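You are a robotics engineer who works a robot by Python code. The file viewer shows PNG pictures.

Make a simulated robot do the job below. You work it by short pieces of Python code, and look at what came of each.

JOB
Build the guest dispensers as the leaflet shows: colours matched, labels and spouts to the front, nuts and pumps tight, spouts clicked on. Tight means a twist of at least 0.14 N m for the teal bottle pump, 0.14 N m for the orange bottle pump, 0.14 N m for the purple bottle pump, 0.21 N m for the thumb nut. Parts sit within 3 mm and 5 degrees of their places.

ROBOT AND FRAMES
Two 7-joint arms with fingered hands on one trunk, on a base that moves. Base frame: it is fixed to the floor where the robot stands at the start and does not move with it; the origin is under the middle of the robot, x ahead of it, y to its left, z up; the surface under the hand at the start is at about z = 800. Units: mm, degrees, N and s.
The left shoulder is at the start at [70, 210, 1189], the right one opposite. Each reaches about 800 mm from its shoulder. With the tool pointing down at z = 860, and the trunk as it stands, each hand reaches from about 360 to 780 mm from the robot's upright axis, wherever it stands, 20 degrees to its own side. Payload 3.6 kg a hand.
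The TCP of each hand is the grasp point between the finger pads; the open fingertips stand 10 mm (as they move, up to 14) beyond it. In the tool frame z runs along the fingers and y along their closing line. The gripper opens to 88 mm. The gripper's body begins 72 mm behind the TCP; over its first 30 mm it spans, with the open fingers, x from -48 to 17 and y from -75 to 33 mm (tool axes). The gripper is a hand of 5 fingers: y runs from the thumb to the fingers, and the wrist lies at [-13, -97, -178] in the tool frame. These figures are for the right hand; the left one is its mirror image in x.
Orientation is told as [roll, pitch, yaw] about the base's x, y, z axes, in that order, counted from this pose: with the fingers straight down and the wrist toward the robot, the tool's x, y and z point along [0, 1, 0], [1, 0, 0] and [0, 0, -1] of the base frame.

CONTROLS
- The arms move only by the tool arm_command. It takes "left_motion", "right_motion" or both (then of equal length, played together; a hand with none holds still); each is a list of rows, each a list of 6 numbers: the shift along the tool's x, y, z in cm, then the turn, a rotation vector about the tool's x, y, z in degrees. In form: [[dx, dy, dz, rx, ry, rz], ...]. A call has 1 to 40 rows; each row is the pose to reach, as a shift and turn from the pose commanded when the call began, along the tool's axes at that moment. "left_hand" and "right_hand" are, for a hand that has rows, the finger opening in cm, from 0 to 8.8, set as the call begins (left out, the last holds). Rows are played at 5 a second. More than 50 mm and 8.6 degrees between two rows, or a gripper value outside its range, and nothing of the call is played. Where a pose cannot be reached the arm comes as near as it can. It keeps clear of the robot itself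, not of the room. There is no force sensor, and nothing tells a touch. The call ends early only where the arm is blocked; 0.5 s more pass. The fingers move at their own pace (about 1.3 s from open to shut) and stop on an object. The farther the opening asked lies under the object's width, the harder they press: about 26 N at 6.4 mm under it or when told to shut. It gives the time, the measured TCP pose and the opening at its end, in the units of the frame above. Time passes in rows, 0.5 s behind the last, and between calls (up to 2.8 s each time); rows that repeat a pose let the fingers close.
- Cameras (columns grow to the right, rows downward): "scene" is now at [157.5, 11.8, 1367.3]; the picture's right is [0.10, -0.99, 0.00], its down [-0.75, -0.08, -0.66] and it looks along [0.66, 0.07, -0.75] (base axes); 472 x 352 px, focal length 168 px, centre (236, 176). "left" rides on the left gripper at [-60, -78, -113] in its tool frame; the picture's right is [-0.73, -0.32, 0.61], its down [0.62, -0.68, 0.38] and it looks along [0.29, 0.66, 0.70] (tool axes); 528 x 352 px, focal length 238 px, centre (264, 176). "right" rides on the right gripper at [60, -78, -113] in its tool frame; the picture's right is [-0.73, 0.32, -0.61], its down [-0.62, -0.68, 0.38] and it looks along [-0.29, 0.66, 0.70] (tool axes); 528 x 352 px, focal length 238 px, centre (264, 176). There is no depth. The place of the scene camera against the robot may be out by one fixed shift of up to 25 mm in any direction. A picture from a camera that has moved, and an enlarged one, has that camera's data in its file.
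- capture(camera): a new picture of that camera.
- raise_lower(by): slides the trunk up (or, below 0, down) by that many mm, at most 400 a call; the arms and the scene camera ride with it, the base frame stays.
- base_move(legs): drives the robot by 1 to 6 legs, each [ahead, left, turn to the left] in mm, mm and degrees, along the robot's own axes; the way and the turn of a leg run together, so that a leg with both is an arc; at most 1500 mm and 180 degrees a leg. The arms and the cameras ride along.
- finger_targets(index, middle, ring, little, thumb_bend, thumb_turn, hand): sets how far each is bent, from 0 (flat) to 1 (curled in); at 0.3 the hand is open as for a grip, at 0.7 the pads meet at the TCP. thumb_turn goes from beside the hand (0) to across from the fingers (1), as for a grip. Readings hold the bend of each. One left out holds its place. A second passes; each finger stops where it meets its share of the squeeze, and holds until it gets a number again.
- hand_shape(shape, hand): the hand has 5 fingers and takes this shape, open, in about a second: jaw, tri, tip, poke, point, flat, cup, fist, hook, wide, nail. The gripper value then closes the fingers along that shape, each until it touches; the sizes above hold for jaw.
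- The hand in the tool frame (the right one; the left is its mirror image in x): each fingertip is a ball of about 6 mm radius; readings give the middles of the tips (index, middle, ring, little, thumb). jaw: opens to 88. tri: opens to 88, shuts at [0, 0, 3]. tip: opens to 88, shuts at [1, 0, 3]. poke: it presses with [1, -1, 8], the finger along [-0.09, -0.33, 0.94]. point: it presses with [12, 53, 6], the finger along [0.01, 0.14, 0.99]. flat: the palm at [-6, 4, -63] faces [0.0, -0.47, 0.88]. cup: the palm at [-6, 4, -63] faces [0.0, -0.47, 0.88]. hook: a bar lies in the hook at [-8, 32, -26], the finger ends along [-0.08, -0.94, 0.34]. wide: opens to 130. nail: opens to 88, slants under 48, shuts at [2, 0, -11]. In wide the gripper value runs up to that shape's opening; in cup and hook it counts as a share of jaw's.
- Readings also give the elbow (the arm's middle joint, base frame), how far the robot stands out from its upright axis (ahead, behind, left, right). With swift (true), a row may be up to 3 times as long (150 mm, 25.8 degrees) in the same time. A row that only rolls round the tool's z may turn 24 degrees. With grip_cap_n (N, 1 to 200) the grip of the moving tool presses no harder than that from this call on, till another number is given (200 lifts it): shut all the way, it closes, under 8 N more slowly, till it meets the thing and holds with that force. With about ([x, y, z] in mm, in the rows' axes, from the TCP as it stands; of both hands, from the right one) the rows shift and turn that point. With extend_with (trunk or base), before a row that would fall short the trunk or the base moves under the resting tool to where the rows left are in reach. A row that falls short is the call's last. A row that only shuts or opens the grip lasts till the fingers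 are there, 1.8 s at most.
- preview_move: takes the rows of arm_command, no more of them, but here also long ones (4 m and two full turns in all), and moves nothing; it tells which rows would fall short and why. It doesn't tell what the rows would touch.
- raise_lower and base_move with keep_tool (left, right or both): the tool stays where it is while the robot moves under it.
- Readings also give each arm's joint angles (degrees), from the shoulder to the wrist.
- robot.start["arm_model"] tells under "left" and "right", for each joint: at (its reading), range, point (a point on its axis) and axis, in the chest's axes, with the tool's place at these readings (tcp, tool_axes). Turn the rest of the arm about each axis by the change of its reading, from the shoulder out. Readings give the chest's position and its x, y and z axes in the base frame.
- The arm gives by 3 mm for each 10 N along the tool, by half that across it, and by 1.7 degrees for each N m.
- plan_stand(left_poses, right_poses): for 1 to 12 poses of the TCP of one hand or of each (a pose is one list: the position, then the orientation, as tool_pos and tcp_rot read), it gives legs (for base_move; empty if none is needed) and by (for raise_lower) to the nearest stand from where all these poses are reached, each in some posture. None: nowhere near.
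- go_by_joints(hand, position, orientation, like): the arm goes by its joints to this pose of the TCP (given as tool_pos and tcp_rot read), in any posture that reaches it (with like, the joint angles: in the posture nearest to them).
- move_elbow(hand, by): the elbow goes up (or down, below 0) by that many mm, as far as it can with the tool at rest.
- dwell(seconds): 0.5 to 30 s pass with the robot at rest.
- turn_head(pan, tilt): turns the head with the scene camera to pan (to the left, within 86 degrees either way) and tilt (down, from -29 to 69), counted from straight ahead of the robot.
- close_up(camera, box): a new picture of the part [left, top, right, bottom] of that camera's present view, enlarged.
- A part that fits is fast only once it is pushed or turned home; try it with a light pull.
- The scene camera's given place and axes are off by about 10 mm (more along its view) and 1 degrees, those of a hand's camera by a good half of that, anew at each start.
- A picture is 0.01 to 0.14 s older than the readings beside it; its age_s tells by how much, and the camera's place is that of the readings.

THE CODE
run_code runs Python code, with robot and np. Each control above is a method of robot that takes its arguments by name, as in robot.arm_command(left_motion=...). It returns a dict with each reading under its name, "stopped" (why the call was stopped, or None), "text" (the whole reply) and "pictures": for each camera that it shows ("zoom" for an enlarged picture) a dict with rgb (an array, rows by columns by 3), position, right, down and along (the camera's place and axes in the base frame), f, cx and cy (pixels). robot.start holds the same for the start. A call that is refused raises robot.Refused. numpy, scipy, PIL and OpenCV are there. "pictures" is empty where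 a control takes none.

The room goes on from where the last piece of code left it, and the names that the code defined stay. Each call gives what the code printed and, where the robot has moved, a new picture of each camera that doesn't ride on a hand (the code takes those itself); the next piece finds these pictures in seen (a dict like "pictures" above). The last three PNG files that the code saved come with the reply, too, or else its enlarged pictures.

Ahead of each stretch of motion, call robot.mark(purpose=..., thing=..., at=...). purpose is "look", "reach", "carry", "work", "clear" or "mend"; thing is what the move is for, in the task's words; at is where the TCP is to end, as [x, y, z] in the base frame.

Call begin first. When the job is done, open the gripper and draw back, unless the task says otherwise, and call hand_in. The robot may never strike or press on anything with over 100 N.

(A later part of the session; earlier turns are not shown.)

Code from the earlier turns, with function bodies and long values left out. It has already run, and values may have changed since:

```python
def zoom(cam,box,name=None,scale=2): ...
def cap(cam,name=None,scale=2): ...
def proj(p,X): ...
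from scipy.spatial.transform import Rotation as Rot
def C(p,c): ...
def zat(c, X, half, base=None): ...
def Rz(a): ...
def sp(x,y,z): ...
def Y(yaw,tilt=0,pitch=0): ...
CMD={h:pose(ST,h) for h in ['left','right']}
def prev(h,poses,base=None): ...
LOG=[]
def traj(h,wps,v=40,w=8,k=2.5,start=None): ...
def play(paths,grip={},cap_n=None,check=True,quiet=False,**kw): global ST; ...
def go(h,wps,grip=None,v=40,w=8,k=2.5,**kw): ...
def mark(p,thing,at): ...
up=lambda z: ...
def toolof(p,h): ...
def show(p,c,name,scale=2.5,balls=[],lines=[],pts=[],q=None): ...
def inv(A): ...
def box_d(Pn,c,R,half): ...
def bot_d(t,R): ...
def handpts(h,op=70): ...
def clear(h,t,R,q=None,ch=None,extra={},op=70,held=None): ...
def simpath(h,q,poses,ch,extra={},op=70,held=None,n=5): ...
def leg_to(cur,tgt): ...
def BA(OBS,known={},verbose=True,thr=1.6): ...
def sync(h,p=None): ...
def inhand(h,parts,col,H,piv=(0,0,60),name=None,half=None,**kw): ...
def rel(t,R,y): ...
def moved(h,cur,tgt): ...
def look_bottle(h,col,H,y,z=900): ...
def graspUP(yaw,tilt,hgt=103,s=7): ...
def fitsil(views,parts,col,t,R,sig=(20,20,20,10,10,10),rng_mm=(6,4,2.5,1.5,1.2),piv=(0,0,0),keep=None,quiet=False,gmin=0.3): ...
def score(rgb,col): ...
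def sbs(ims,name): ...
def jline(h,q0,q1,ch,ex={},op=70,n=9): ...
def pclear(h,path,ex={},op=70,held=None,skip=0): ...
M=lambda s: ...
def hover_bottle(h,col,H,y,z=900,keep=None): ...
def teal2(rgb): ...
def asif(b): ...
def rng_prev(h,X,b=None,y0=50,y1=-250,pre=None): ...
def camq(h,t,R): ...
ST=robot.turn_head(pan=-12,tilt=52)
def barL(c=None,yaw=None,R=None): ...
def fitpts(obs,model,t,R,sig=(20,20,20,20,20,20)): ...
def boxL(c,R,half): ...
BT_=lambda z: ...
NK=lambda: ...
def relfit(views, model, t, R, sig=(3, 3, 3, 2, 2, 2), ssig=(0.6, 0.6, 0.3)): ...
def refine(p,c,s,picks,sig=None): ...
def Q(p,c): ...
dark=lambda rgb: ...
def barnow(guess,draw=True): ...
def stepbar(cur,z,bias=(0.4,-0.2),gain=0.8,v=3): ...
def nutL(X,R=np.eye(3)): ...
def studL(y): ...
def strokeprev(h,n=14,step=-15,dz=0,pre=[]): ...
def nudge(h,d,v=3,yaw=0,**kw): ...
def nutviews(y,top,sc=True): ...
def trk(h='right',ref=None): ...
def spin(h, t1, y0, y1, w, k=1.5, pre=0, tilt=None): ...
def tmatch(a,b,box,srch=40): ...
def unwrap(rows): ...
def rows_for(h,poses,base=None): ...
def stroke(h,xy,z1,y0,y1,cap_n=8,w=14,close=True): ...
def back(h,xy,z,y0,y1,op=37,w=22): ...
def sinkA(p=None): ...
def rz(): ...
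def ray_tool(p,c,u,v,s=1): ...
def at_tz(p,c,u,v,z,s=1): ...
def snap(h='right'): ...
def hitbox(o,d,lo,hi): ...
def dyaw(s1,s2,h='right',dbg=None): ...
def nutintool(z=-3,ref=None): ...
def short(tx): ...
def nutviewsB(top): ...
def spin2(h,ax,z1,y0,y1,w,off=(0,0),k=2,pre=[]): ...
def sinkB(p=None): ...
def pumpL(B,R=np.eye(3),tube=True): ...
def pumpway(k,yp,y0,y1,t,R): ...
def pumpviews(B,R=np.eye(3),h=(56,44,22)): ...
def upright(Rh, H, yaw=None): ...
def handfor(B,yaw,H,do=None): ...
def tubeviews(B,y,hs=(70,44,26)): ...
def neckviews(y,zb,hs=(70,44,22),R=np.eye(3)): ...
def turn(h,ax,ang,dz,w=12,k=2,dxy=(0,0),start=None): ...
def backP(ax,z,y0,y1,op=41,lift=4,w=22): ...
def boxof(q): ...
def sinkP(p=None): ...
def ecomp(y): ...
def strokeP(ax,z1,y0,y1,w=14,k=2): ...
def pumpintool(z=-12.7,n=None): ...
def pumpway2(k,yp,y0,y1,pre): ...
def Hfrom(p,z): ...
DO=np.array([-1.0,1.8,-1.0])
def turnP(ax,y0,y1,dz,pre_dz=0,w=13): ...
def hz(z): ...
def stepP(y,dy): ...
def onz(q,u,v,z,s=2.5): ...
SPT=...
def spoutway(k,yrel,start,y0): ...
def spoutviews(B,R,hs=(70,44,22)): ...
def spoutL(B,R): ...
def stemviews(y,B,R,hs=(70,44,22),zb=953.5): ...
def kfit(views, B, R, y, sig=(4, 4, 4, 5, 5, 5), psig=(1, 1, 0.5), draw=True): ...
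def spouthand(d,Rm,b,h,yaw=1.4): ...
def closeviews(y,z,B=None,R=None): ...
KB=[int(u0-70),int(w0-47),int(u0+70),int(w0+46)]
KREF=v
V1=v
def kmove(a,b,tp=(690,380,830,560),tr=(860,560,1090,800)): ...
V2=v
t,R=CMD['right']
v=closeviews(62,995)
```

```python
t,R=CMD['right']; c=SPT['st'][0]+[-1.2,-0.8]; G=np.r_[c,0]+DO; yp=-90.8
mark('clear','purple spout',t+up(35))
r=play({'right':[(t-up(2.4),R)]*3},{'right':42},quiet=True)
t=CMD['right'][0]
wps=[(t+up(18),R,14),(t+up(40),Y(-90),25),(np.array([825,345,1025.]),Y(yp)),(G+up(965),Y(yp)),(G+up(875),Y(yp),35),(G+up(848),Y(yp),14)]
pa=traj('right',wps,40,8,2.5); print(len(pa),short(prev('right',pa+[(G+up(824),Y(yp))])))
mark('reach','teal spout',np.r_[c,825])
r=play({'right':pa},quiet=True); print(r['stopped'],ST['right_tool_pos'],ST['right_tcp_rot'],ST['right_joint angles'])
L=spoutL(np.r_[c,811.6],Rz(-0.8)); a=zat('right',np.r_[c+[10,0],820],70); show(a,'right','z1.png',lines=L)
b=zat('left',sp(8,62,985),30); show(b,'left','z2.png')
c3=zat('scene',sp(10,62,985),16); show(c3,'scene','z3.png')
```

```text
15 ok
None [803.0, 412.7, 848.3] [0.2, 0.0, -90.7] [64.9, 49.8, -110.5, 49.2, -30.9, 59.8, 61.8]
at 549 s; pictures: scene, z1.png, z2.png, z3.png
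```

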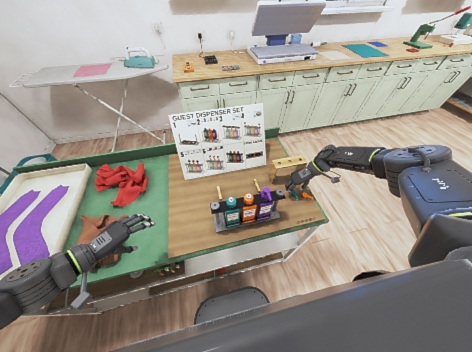

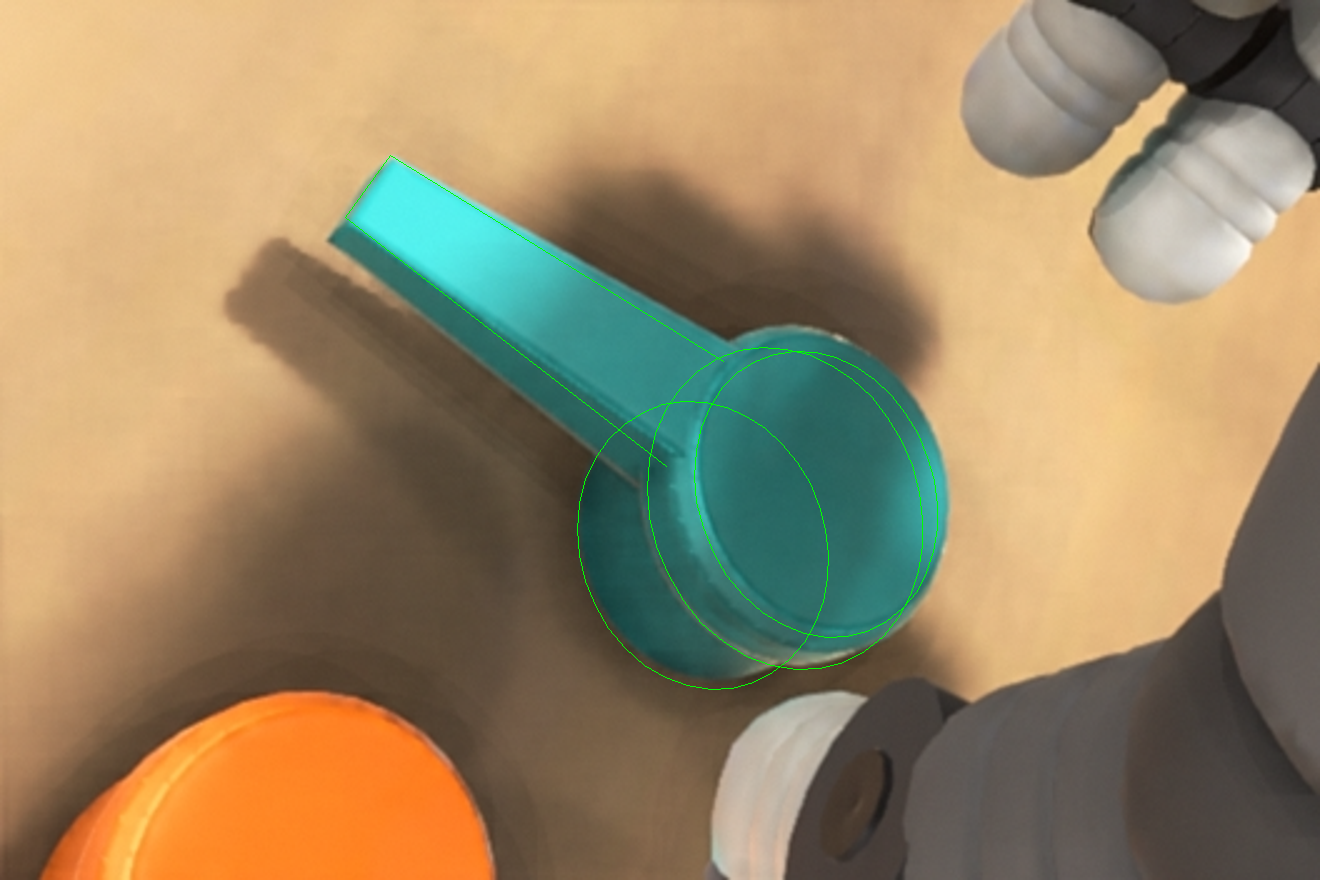

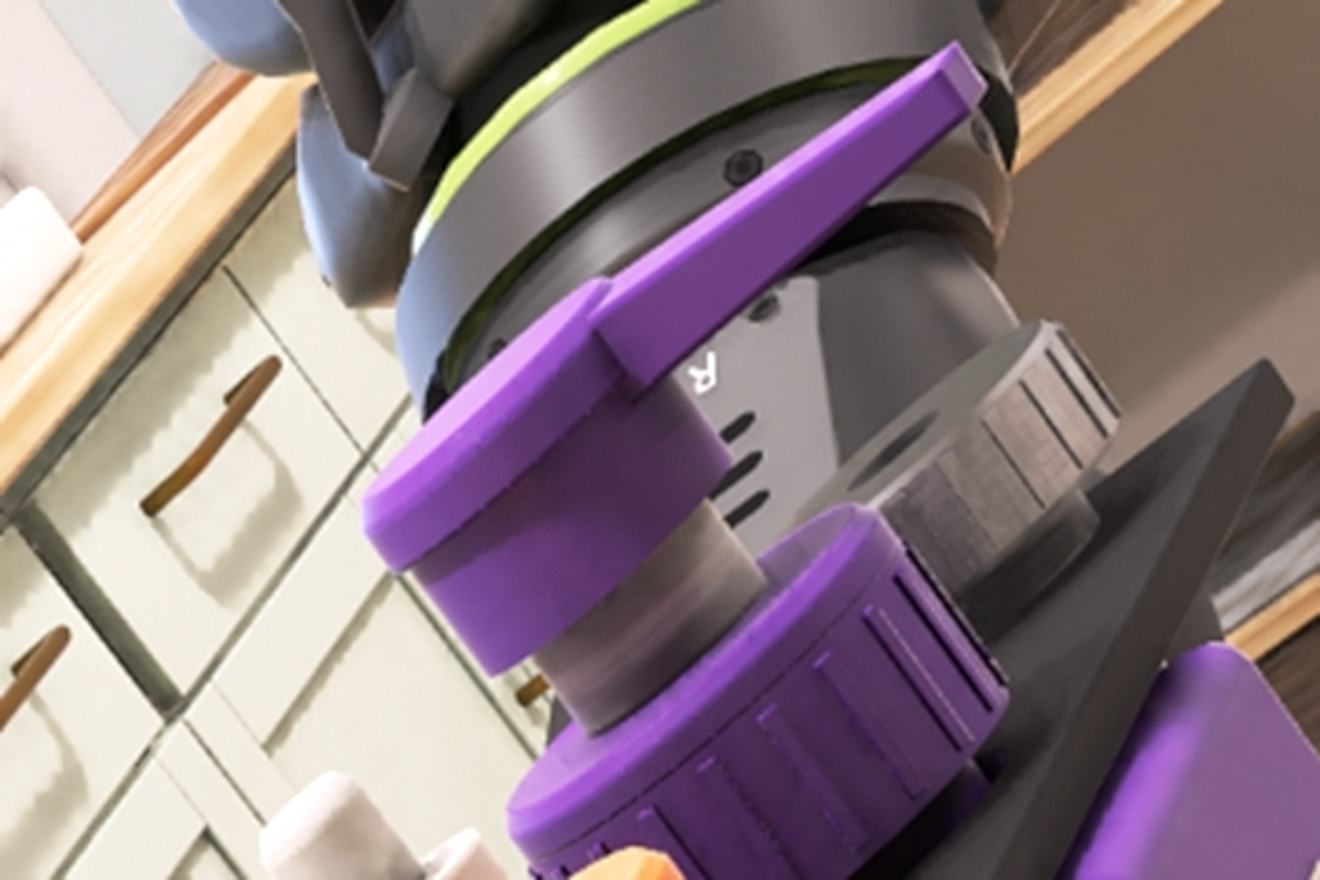

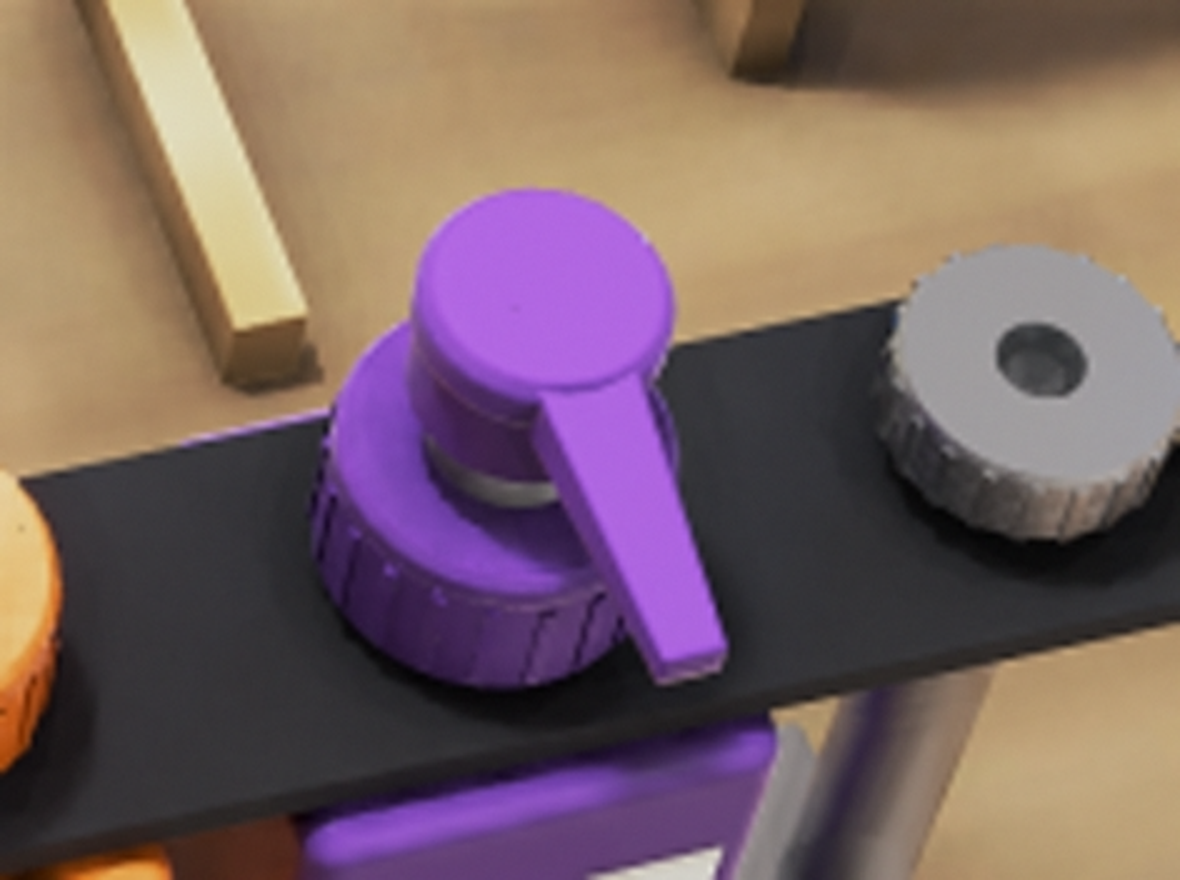

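```python
def heading(p,top,tm,tp,zt=997.6):
    q=C(p,'scene'); A=onz(q,*top,zt); B=(onz(q,*tm,zt-4.4)+onz(q,*tp,zt-4.4))/2; print('top',A,'len %.1f heading %.1f'%(np.linalg.norm((B-A)[:2]),np.degrees(np.arctan2(*(B-A)[1::-1]))))
heading(c3,(548,287),(664,661),(724,647))
qr=C(a,'right'); A=onz(qr,822,484,827.8); T=toolof(a,'right'); X=T[1].T@(A-T[0]); print(A,X)
B=(onz(qr,392,157,823.4)+onz(qr,348,220,823.4))/2; print(np.degrees(np.arctan2(*(B-A)[1::-1])))
```

```text
top [863.5 235.9 997.6] len 37.6 heading 2.6
[802.9 412.  827.8] [ 1.   0.2 20.3]
0.20238953334699214
at 549 s; pictures: none, as the robot has not moved
```

```python
t,R=CMD['right']; t1=t+R@np.array([0.9,0.2,23.6])
go('right',[(np.r_[t1[:2],t[2]-8],R),(t1,R)],grip=34,v=7,k=1.5,quiet=True); print(ST['right_tool_pos'],ST['right_fingertips'])
a0=zoom('right',KB); show(a0,'right','z1.png')
X=at_tz(a0,'right',0,0,0,2.5)
```

```text
[803.4, 412.3, 825.0] [[8.0, 22.1, 4.0], [-6.7, 23.4, 3.3], [-20.7, -6.6, -46.2], [-31.5, -7.2, -51.5], [0.0, -22.5, 2.0]]
at 551 s; pictures: scene, z1.png
```

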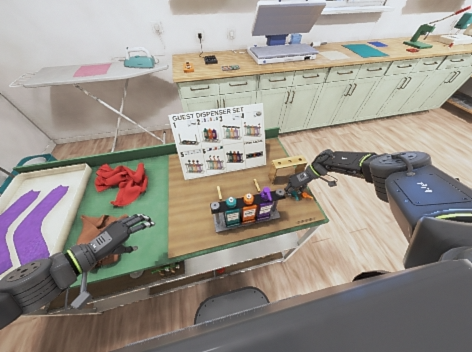

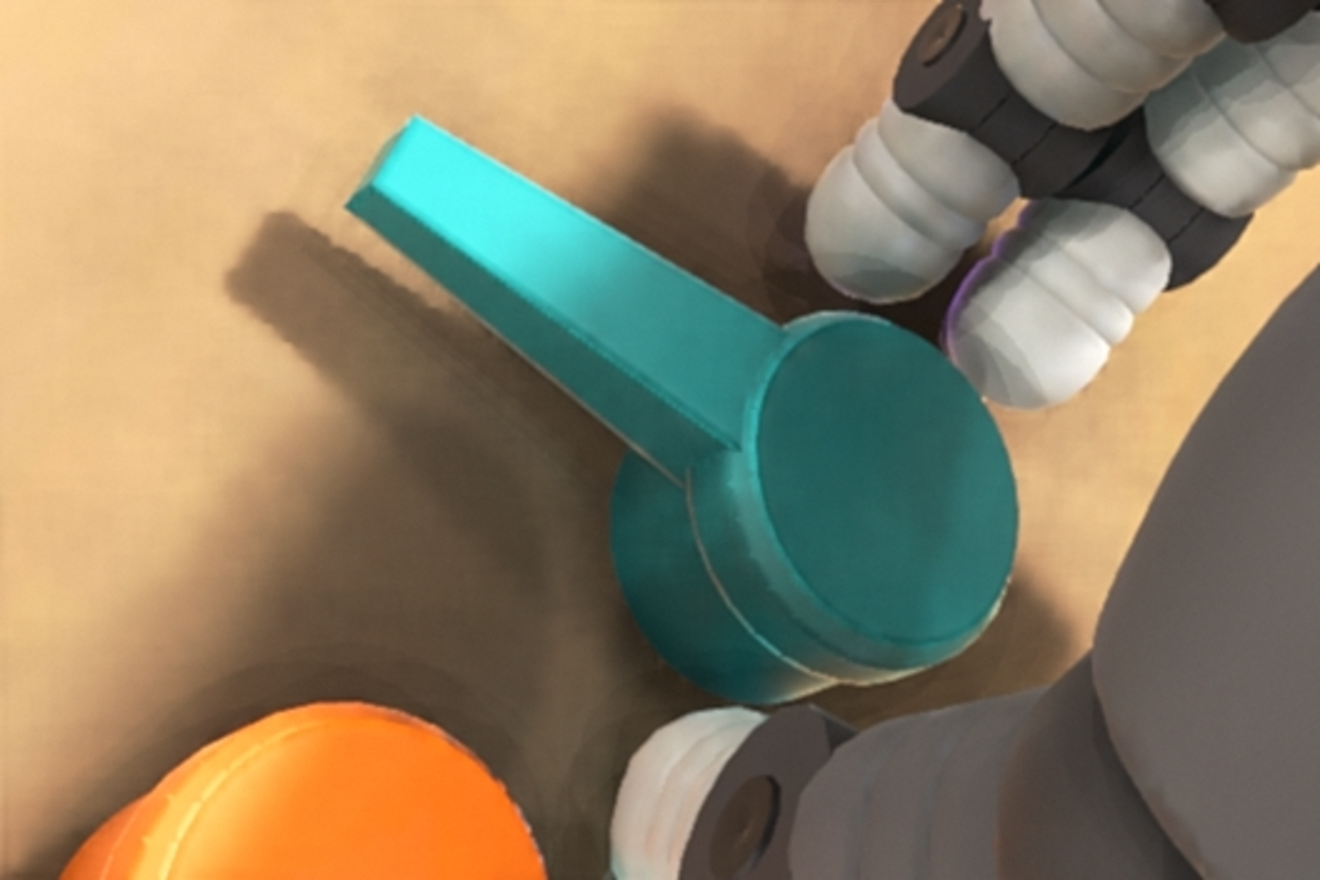

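```python
t,R=CMD['right']; RK=LOG[-8][0]['right'][1] if False else None
RK=Rot.from_rotvec(np.radians([-2.0,-0.6,0])).as_matrix()@Y(-90)
play({'right':[(t,R)]*3},{'right':0},cap_n=8,quiet=True); print(ST['right_gripper_width'],ST['right_fingertips'])
N=sp(0,-62,0); Gp=N+[-3.2,1.4,0]
wps=[(t+up(14),R,8),(np.r_[t[:2],900],R,30),(np.r_[t[:2],980],R),(np.array([808,350,1036.]),R),(np.array([835,190,1038.]),RK),(Gp+up(1030)+[-3,8,0],RK,30),(Gp+up(1007),RK,9)]
pa=traj('right',wps,40,8,2.5); print(len(pa),short(prev('right',pa+[(Gp+up(980),RK)])))
assert 12<ST['right_gripper_width']<19
mark('carry','teal spout',N+up(991))
r=play({'right':pa},quiet=True); print(r['stopped'],ST['right_tool_pos'],ST['right_tcp_rot'],ST['right_gripper_width'],ST['right_fingertips'])
def closeviews(y,z,hl=30,hc=14):
    X=sp(6,y,z)
    a=zoom('right',KB); b=zat('left',X+[4,0,0],hl); c=zat('scene',X+[4,0,0],hc)
    show(a,'right','z1.png');show(b,'left','z2.png');show(c,'scene','z3.png'); return a,b,c
v=closeviews(-62,998,hl=44,hc=15)
```

```text
17.5 [[7.1, 14.4, 4.0], [-6.9, 13.6, 3.2], [-20.9, -5.7, -50.3], [-30.8, -5.9, -55.5], [0.1, -16.3, 2.1]]
20 ok
None [865.8, 111.1, 1010.5] [0.5, -1.6, -90.2] 16.7 [[6.3, 14.4, 3.4], [-7.2, 12.5, 3.1], [-21.1, -4.5, -55.5], [-30.9, -4.7, -59.1], [0.1, -16.3, 2.1]]
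at 557 s; pictures: scene, z1.png, z2.png, z3.png
```

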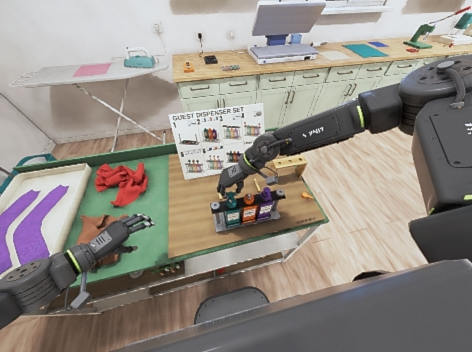

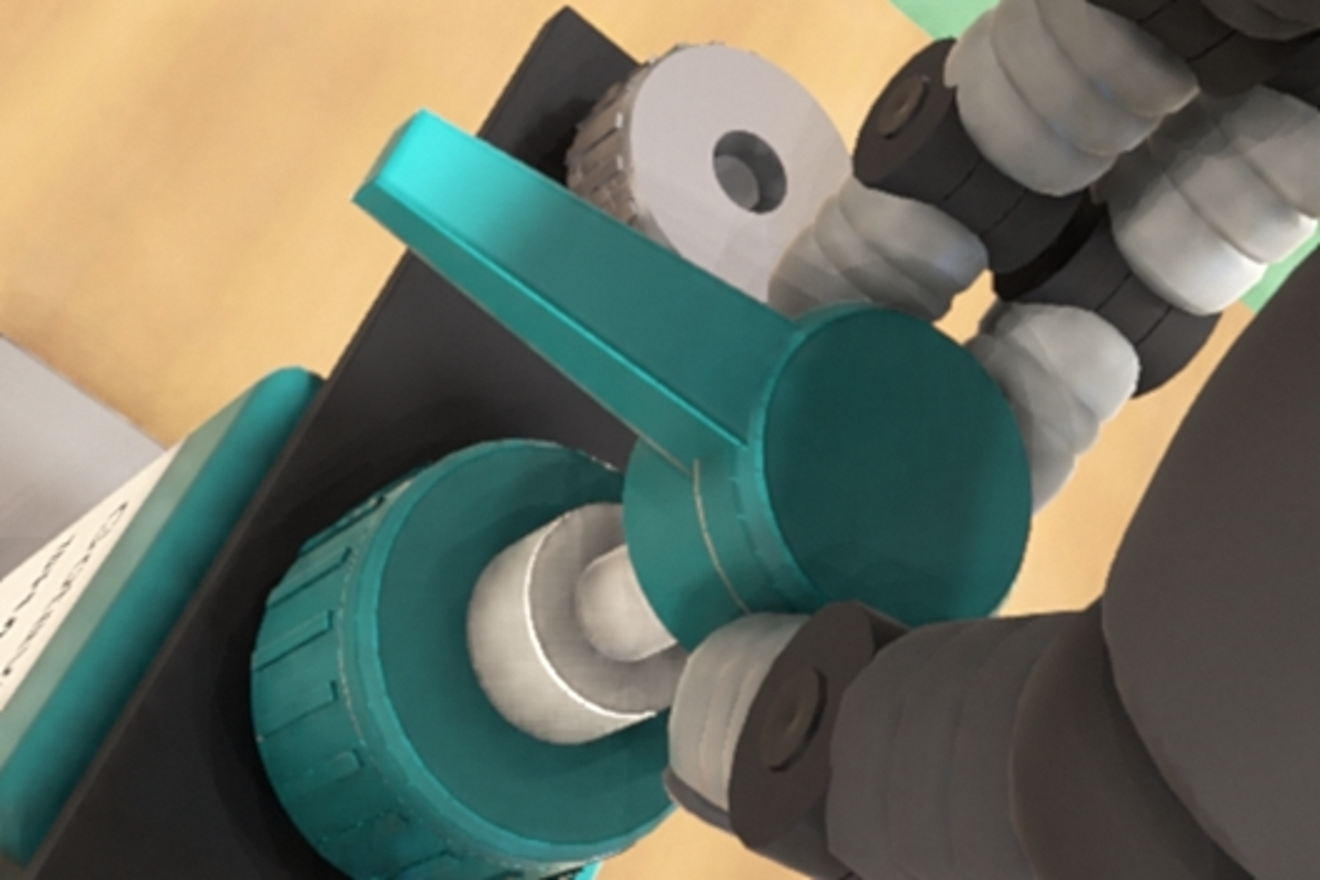

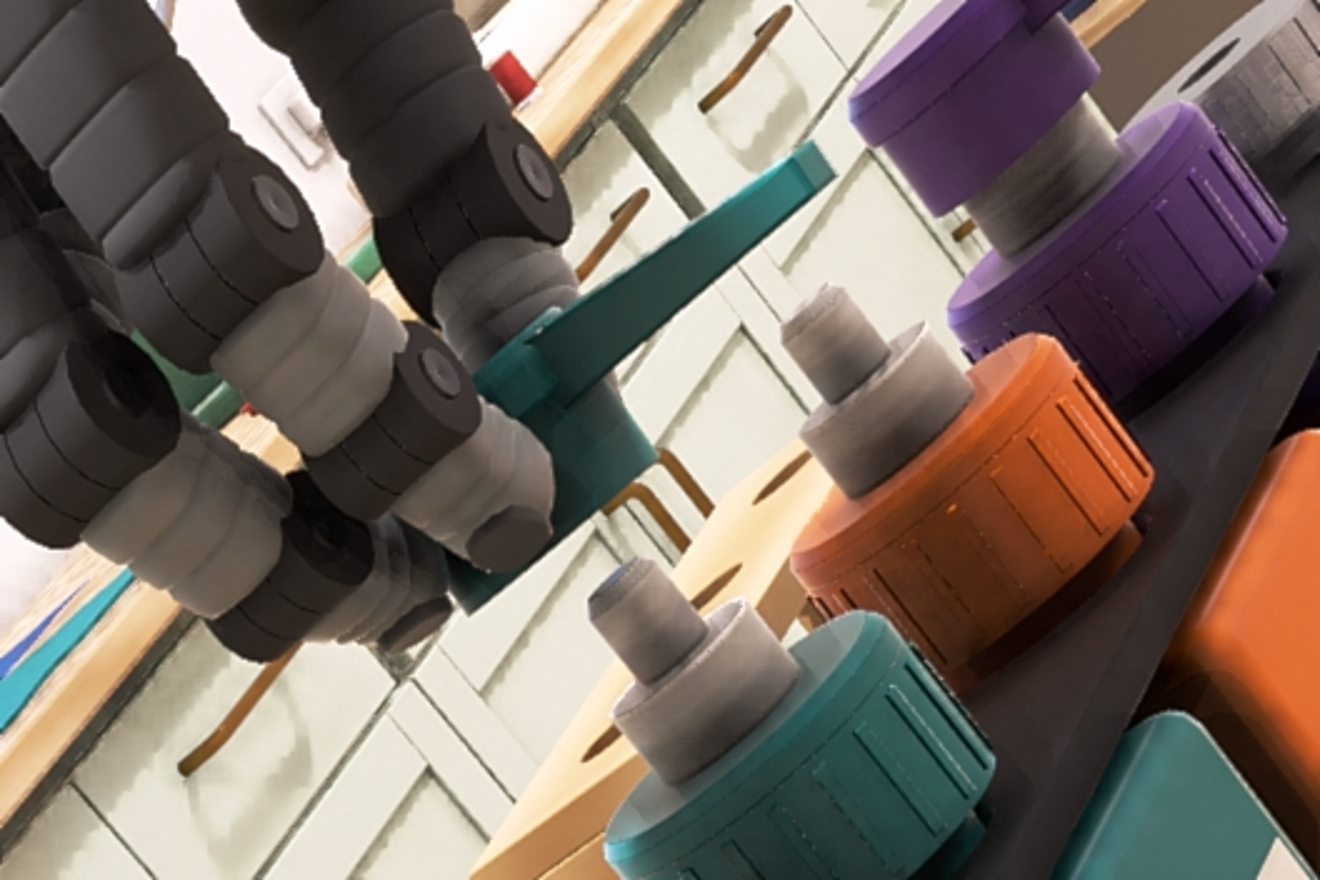

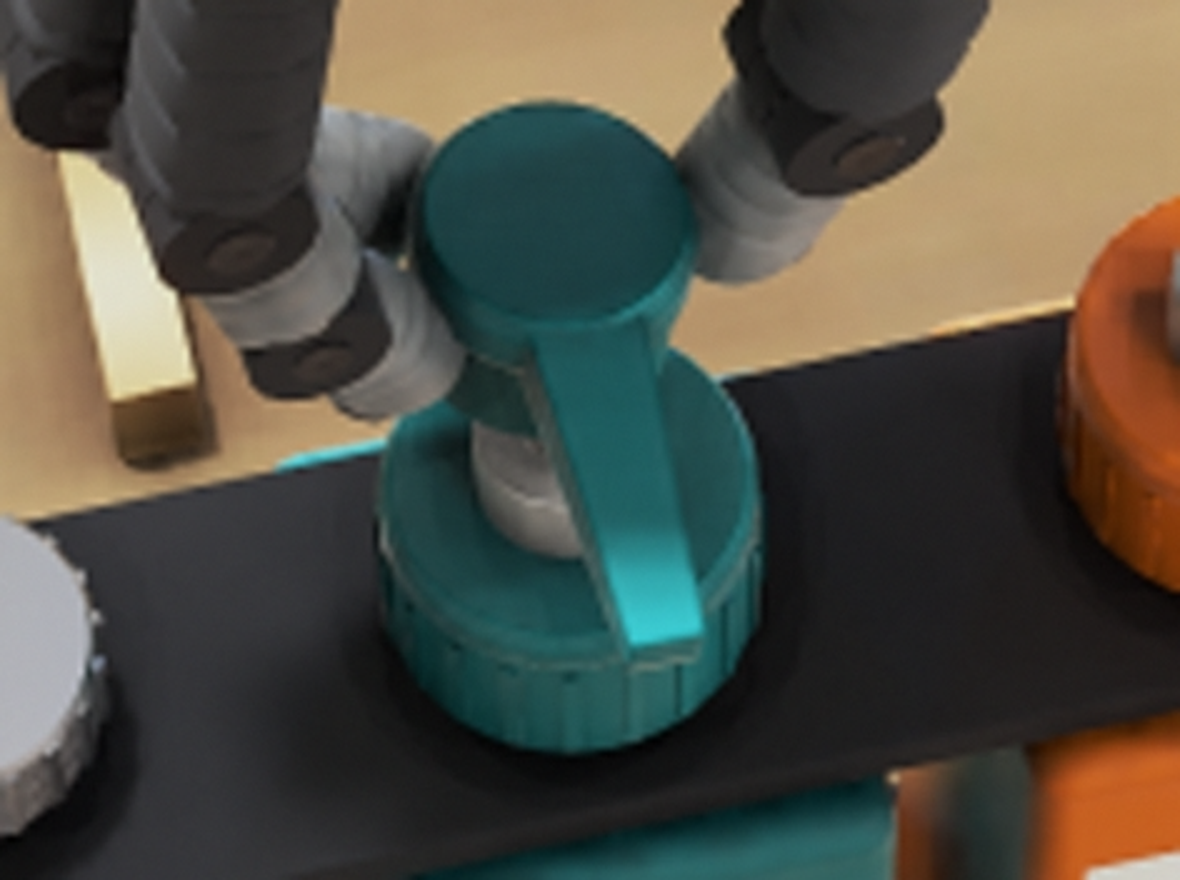

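```python
views=[(v[0],'right',{'top':[(764,430),(776,365),(812,320),(865,308),(920,322),(975,362),(1015,425),(1031,505),(1020,570),(995,612),(825,592),(790,535),(770,480)],'bot':[(638,440),(625,480),(624,525),(635,570),(660,617),(688,652)],'t-':(422,110),'t+':(377,177),
   'boss':[(526,590),(533,550),(560,515),(605,504),(535,645),(565,688),(610,712),(650,713)],'sbase':[(576,600),(588,640),(625,661),(583,568)]}),
 (v[1],'left',{'botc':(563,535),'bot':[(630,483),(580,528),(510,585)],'stemc':(616,579),'bossc':(678,657),'tip':(802,147)}),
 (v[2],'scene',{'top':[(423,210),(455,140),(550,101),(630,122),(680,170),(692,220),(660,287),(575,320),(500,310),(445,268)],'t-':(629,646),'t+':(701,634),'bot':[(450,402),(490,426),(525,434)],'boss':[(472,445),(490,478),(545,502)],'ctop':[(385,480),(410,575),(480,628),(570,640),(715,560),(748,480),(720,390)]})]
d,Rm,b,S=kfit(views,N+up(998),Rz(1.5),-62,sig=(3,3,3,3,3,4))
```

```text
max res 4.1 | spout bottom - boss top [-0.31, -1.37, 17.06] sd [0.22, 0.28, 0.26] | rpy [-4.2, -0.5, 2.5] sd [0.8, 0.7, 0.3] | pump shift [-0.6, -1.1, 0.1] {'H': 16.82, 'rt': 10.81, 'rb': 10.86, 'L': 37.95, 'tz': 12.33, 'w': 2.9}
at 557 s; pictures: z1.png, z2.png, z3.png
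```

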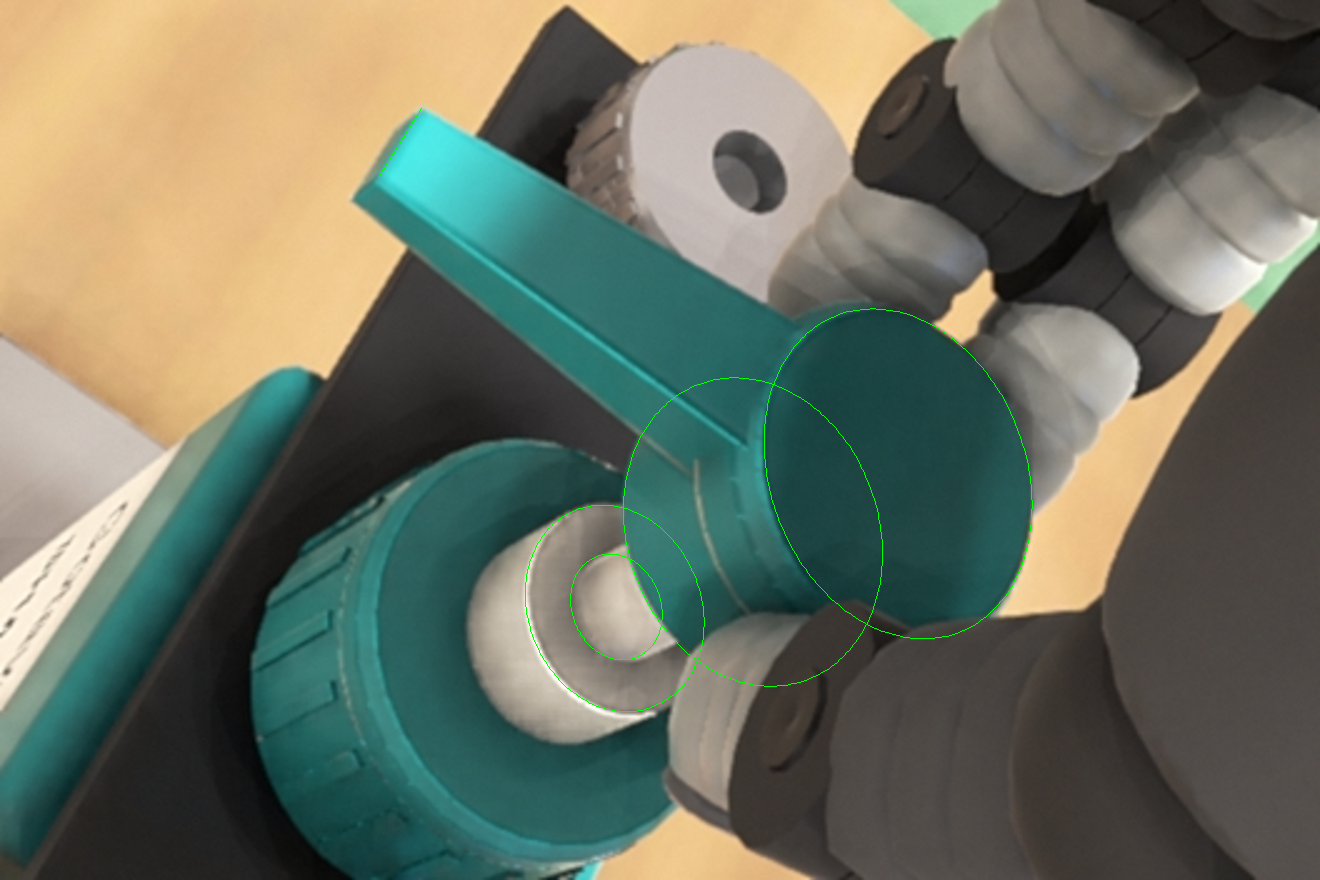

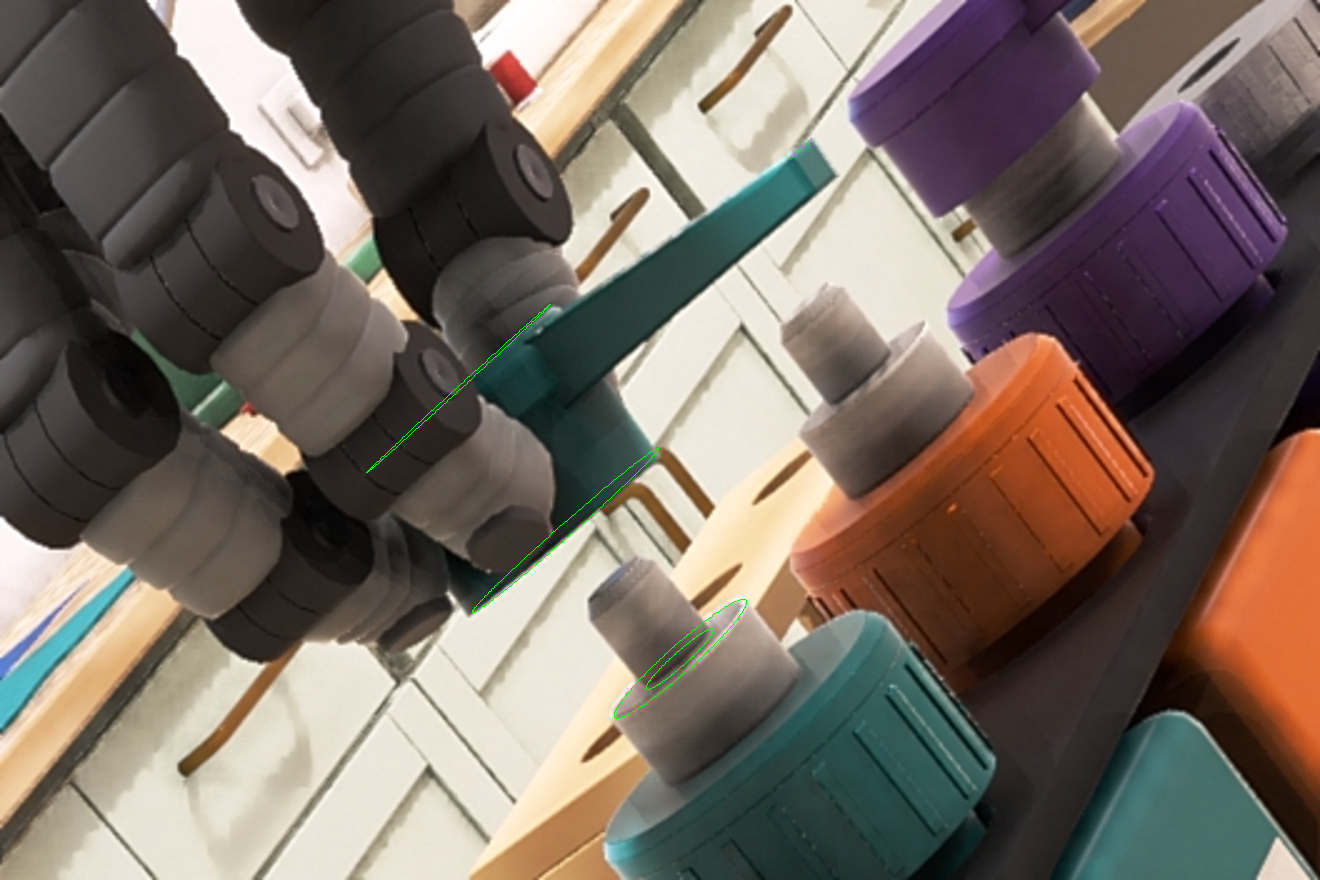

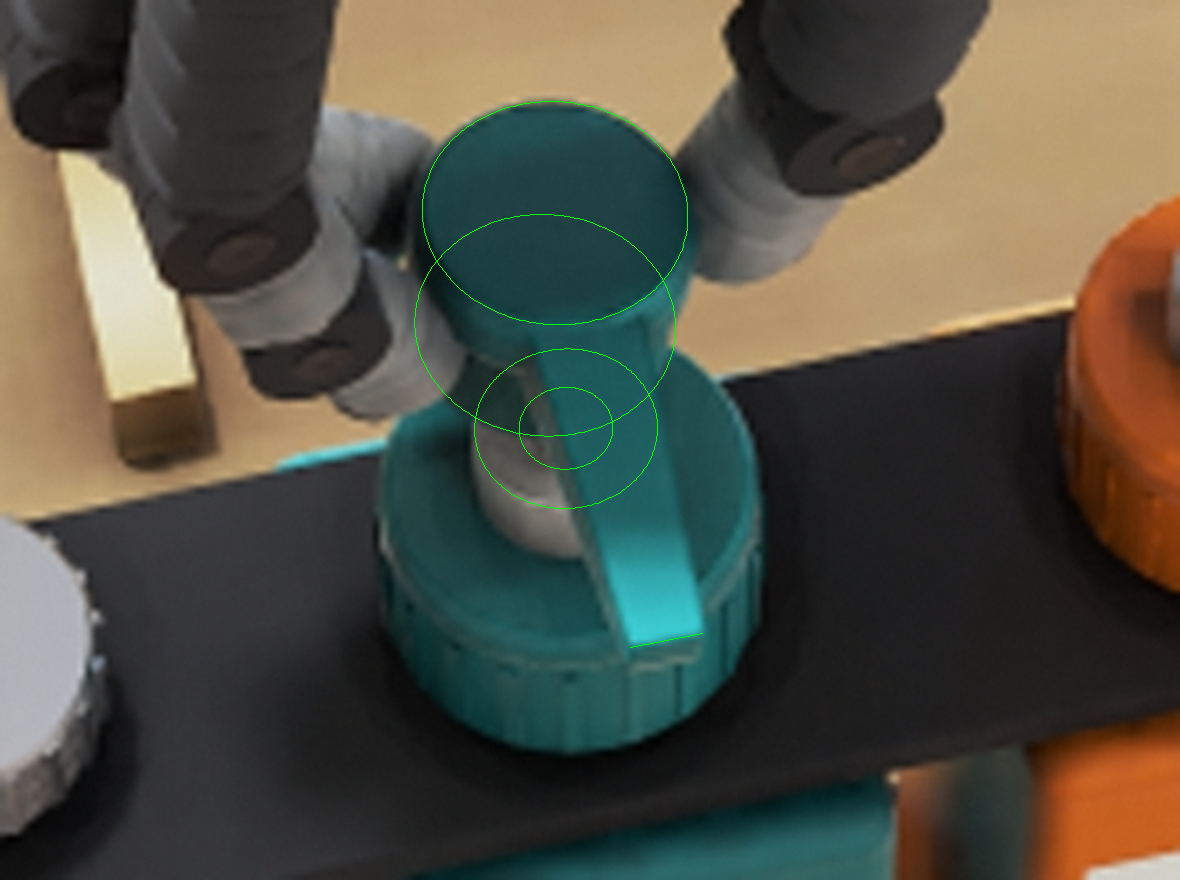

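```python
Rm2=Rot.from_euler('xyz',[-3.8,-0.3,2.5],degrees=True).as_matrix()
t1,R1=spouthand(d,Rm2,b,12.5); print(t1-CMD['right'][0])
mark('work','teal spout',t1-up(12))
go('right',[(t1,R1,2,1.5),(t1-up(6.8),R1,2)],k=1,quiet=True); print(CMD['right'][0],ST['right_tool_pos'],ST['right_tcp_rot'],ST['right_fingertips'])
def closeviews2(bl,bs):
    a=zoom('right',KB); b=zoom('left',bl); c=zoom('scene',bs)
    show(a,'right','z1.png');show(b,'left','z2.png');show(c,'scene','z3.png'); return a,b,c
def boxat(c,X,half):
    p=cap(c); u,w=proj(C(p,c),X); H_,W_=p['rgb'].shape[:2]; hh=half*H_/W_; return [int(round(x)) for x in (u-half,w-hh,u+half,w+hh)]
BL=boxat('left',sp(10,-62,986),40); BS=boxat('scene',sp(10,-62,990),15)
v=closeviews2(BL,BS)
```

```text
[ 0.4  0.7 -4.4]
[865.  114.9 995.8] [865.2, 112.3, 998.1] [0.2, 2.0, -91.2] [[6.3, 14.4, 3.4], [-7.2, 12.5, 3.1], [-21.1, -4.5, -55.5], [-30.9, -4.7, -59.1], [0.1, -16.3, 2.1]]
at 559 s; pictures: scene, z1.png, z2.png, z3.png
```

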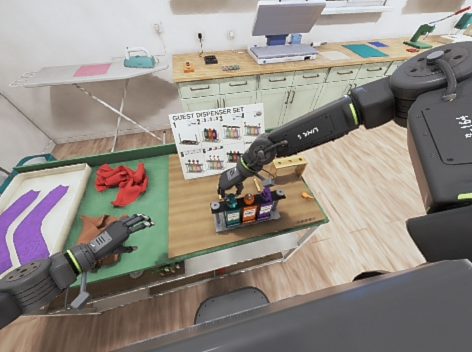

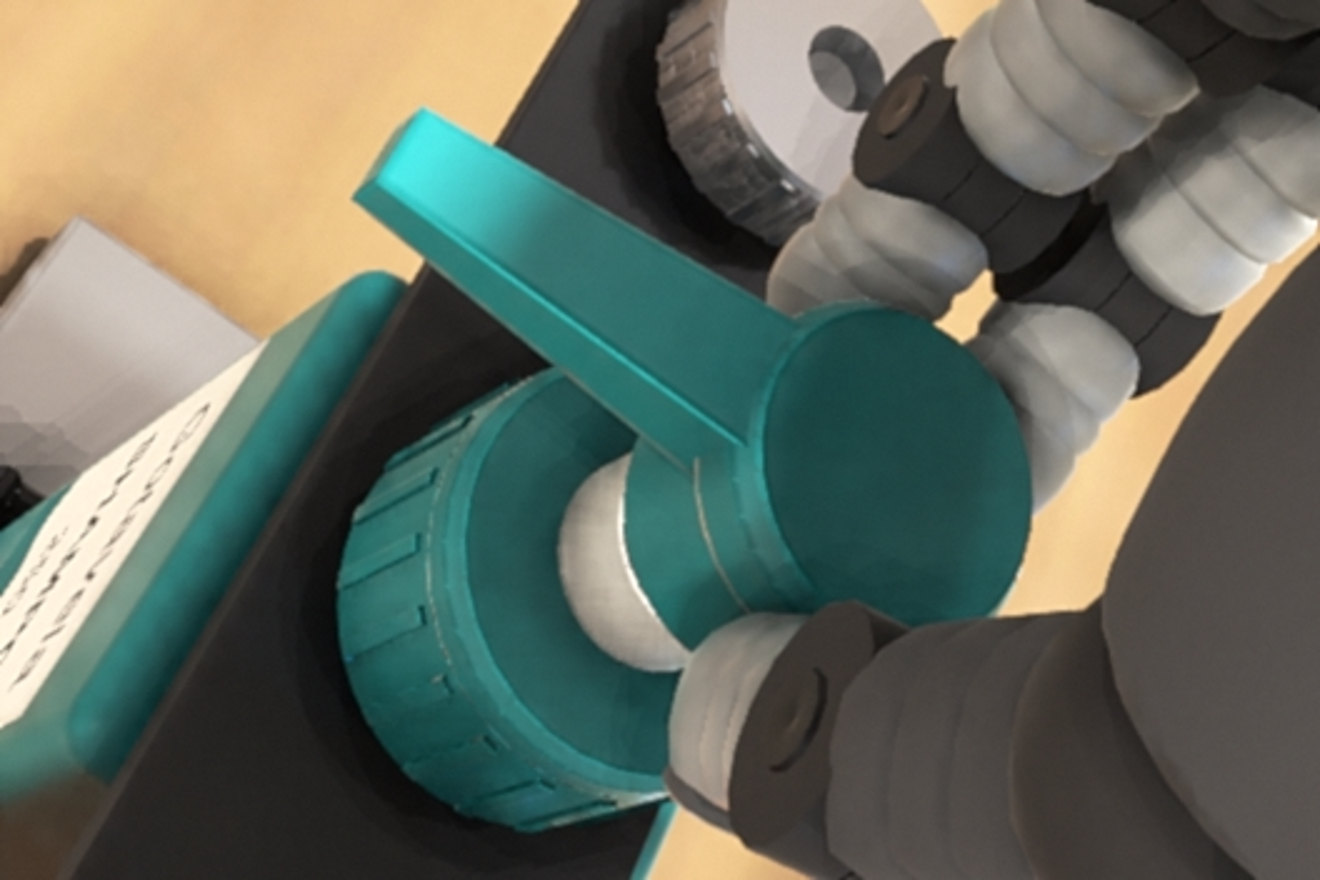

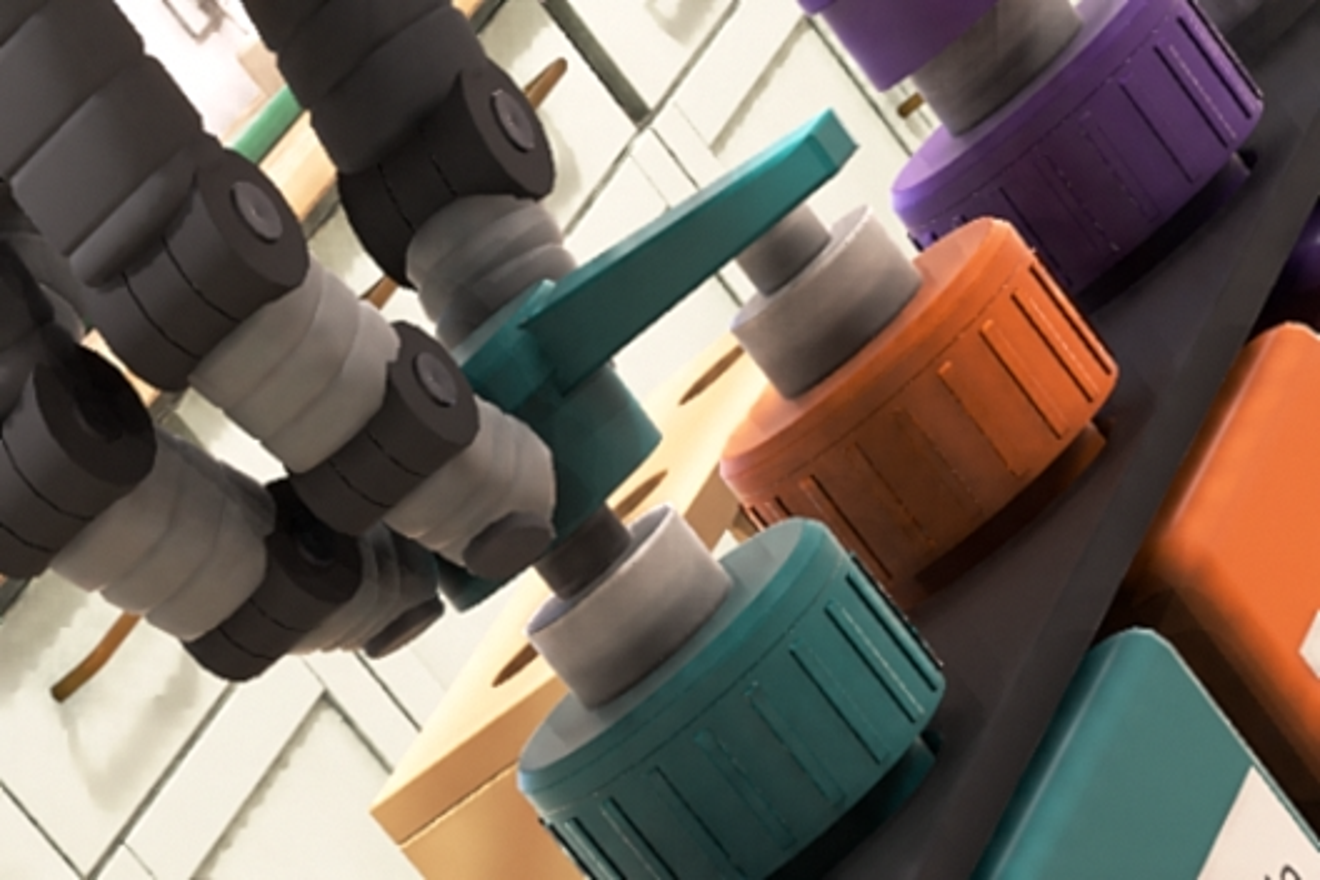

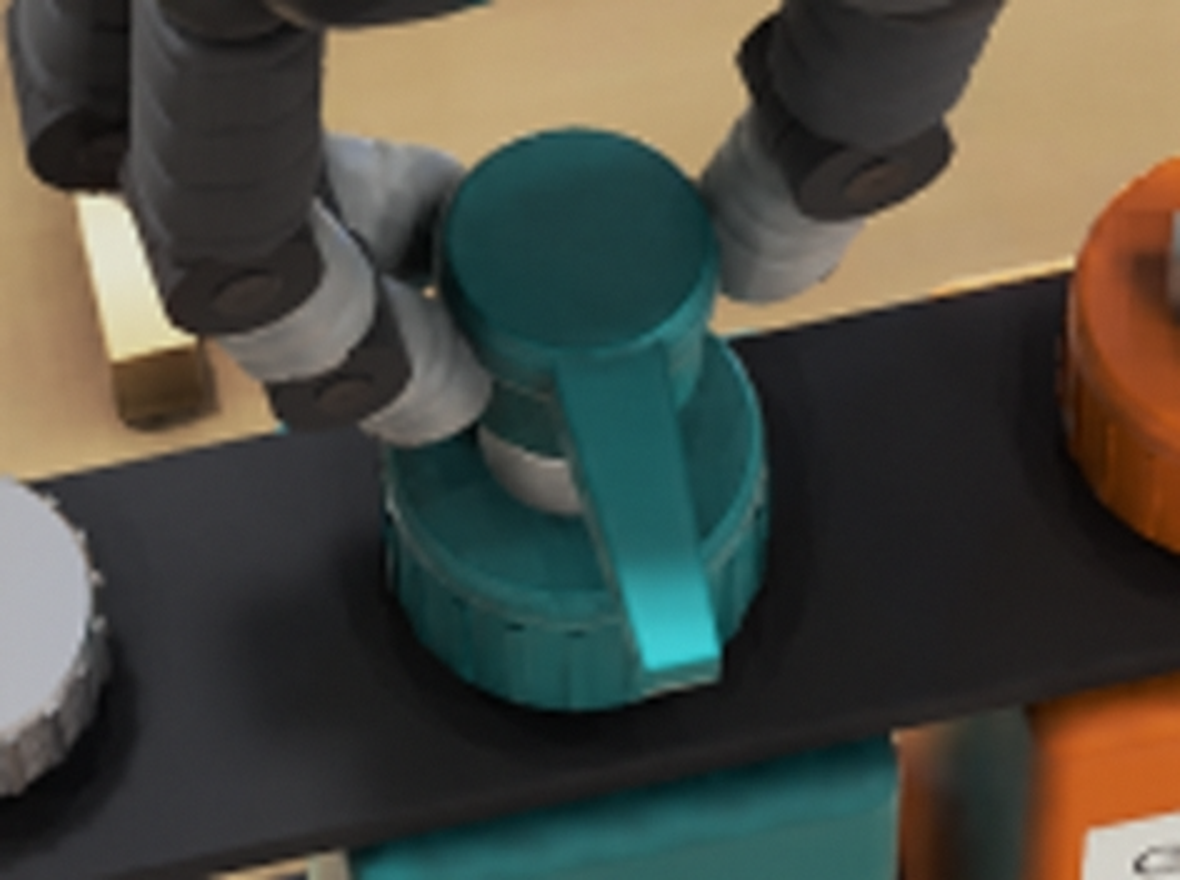

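```python
heading(v[2],(579,240),(646,669),(718,659),zt=1003.2)
V0=v; t,R=CMD['right']; TK=t.copy()
go('right',[(t-up(10),R,1.6)],grip=0,k=1,cap_n=18,quiet=True); print(CMD['right'][0],ST['right_tool_pos'],ST['right_tcp_rot'],ST['right_gripper_width'],ST['right_fingertips'])
v=closeviews2(BL,BS); V1=v
```

```text
top [ 865.9  113.2 1003.2] len 37.8 heading 1.2
[865.  114.9 985.8] [865.5, 112.0, 991.3] [0.2, 1.8, -91.2] 14.9 [[6.9, 13.1, 3.3], [-7.8, 11.4, 2.1], [-21.1, -4.5, -55.5], [-30.9, -4.7, -59.1], [-1.0, -14.5, 1.9]]
at 560 s; pictures: scene, z1.png, z2.png, z3.png
```

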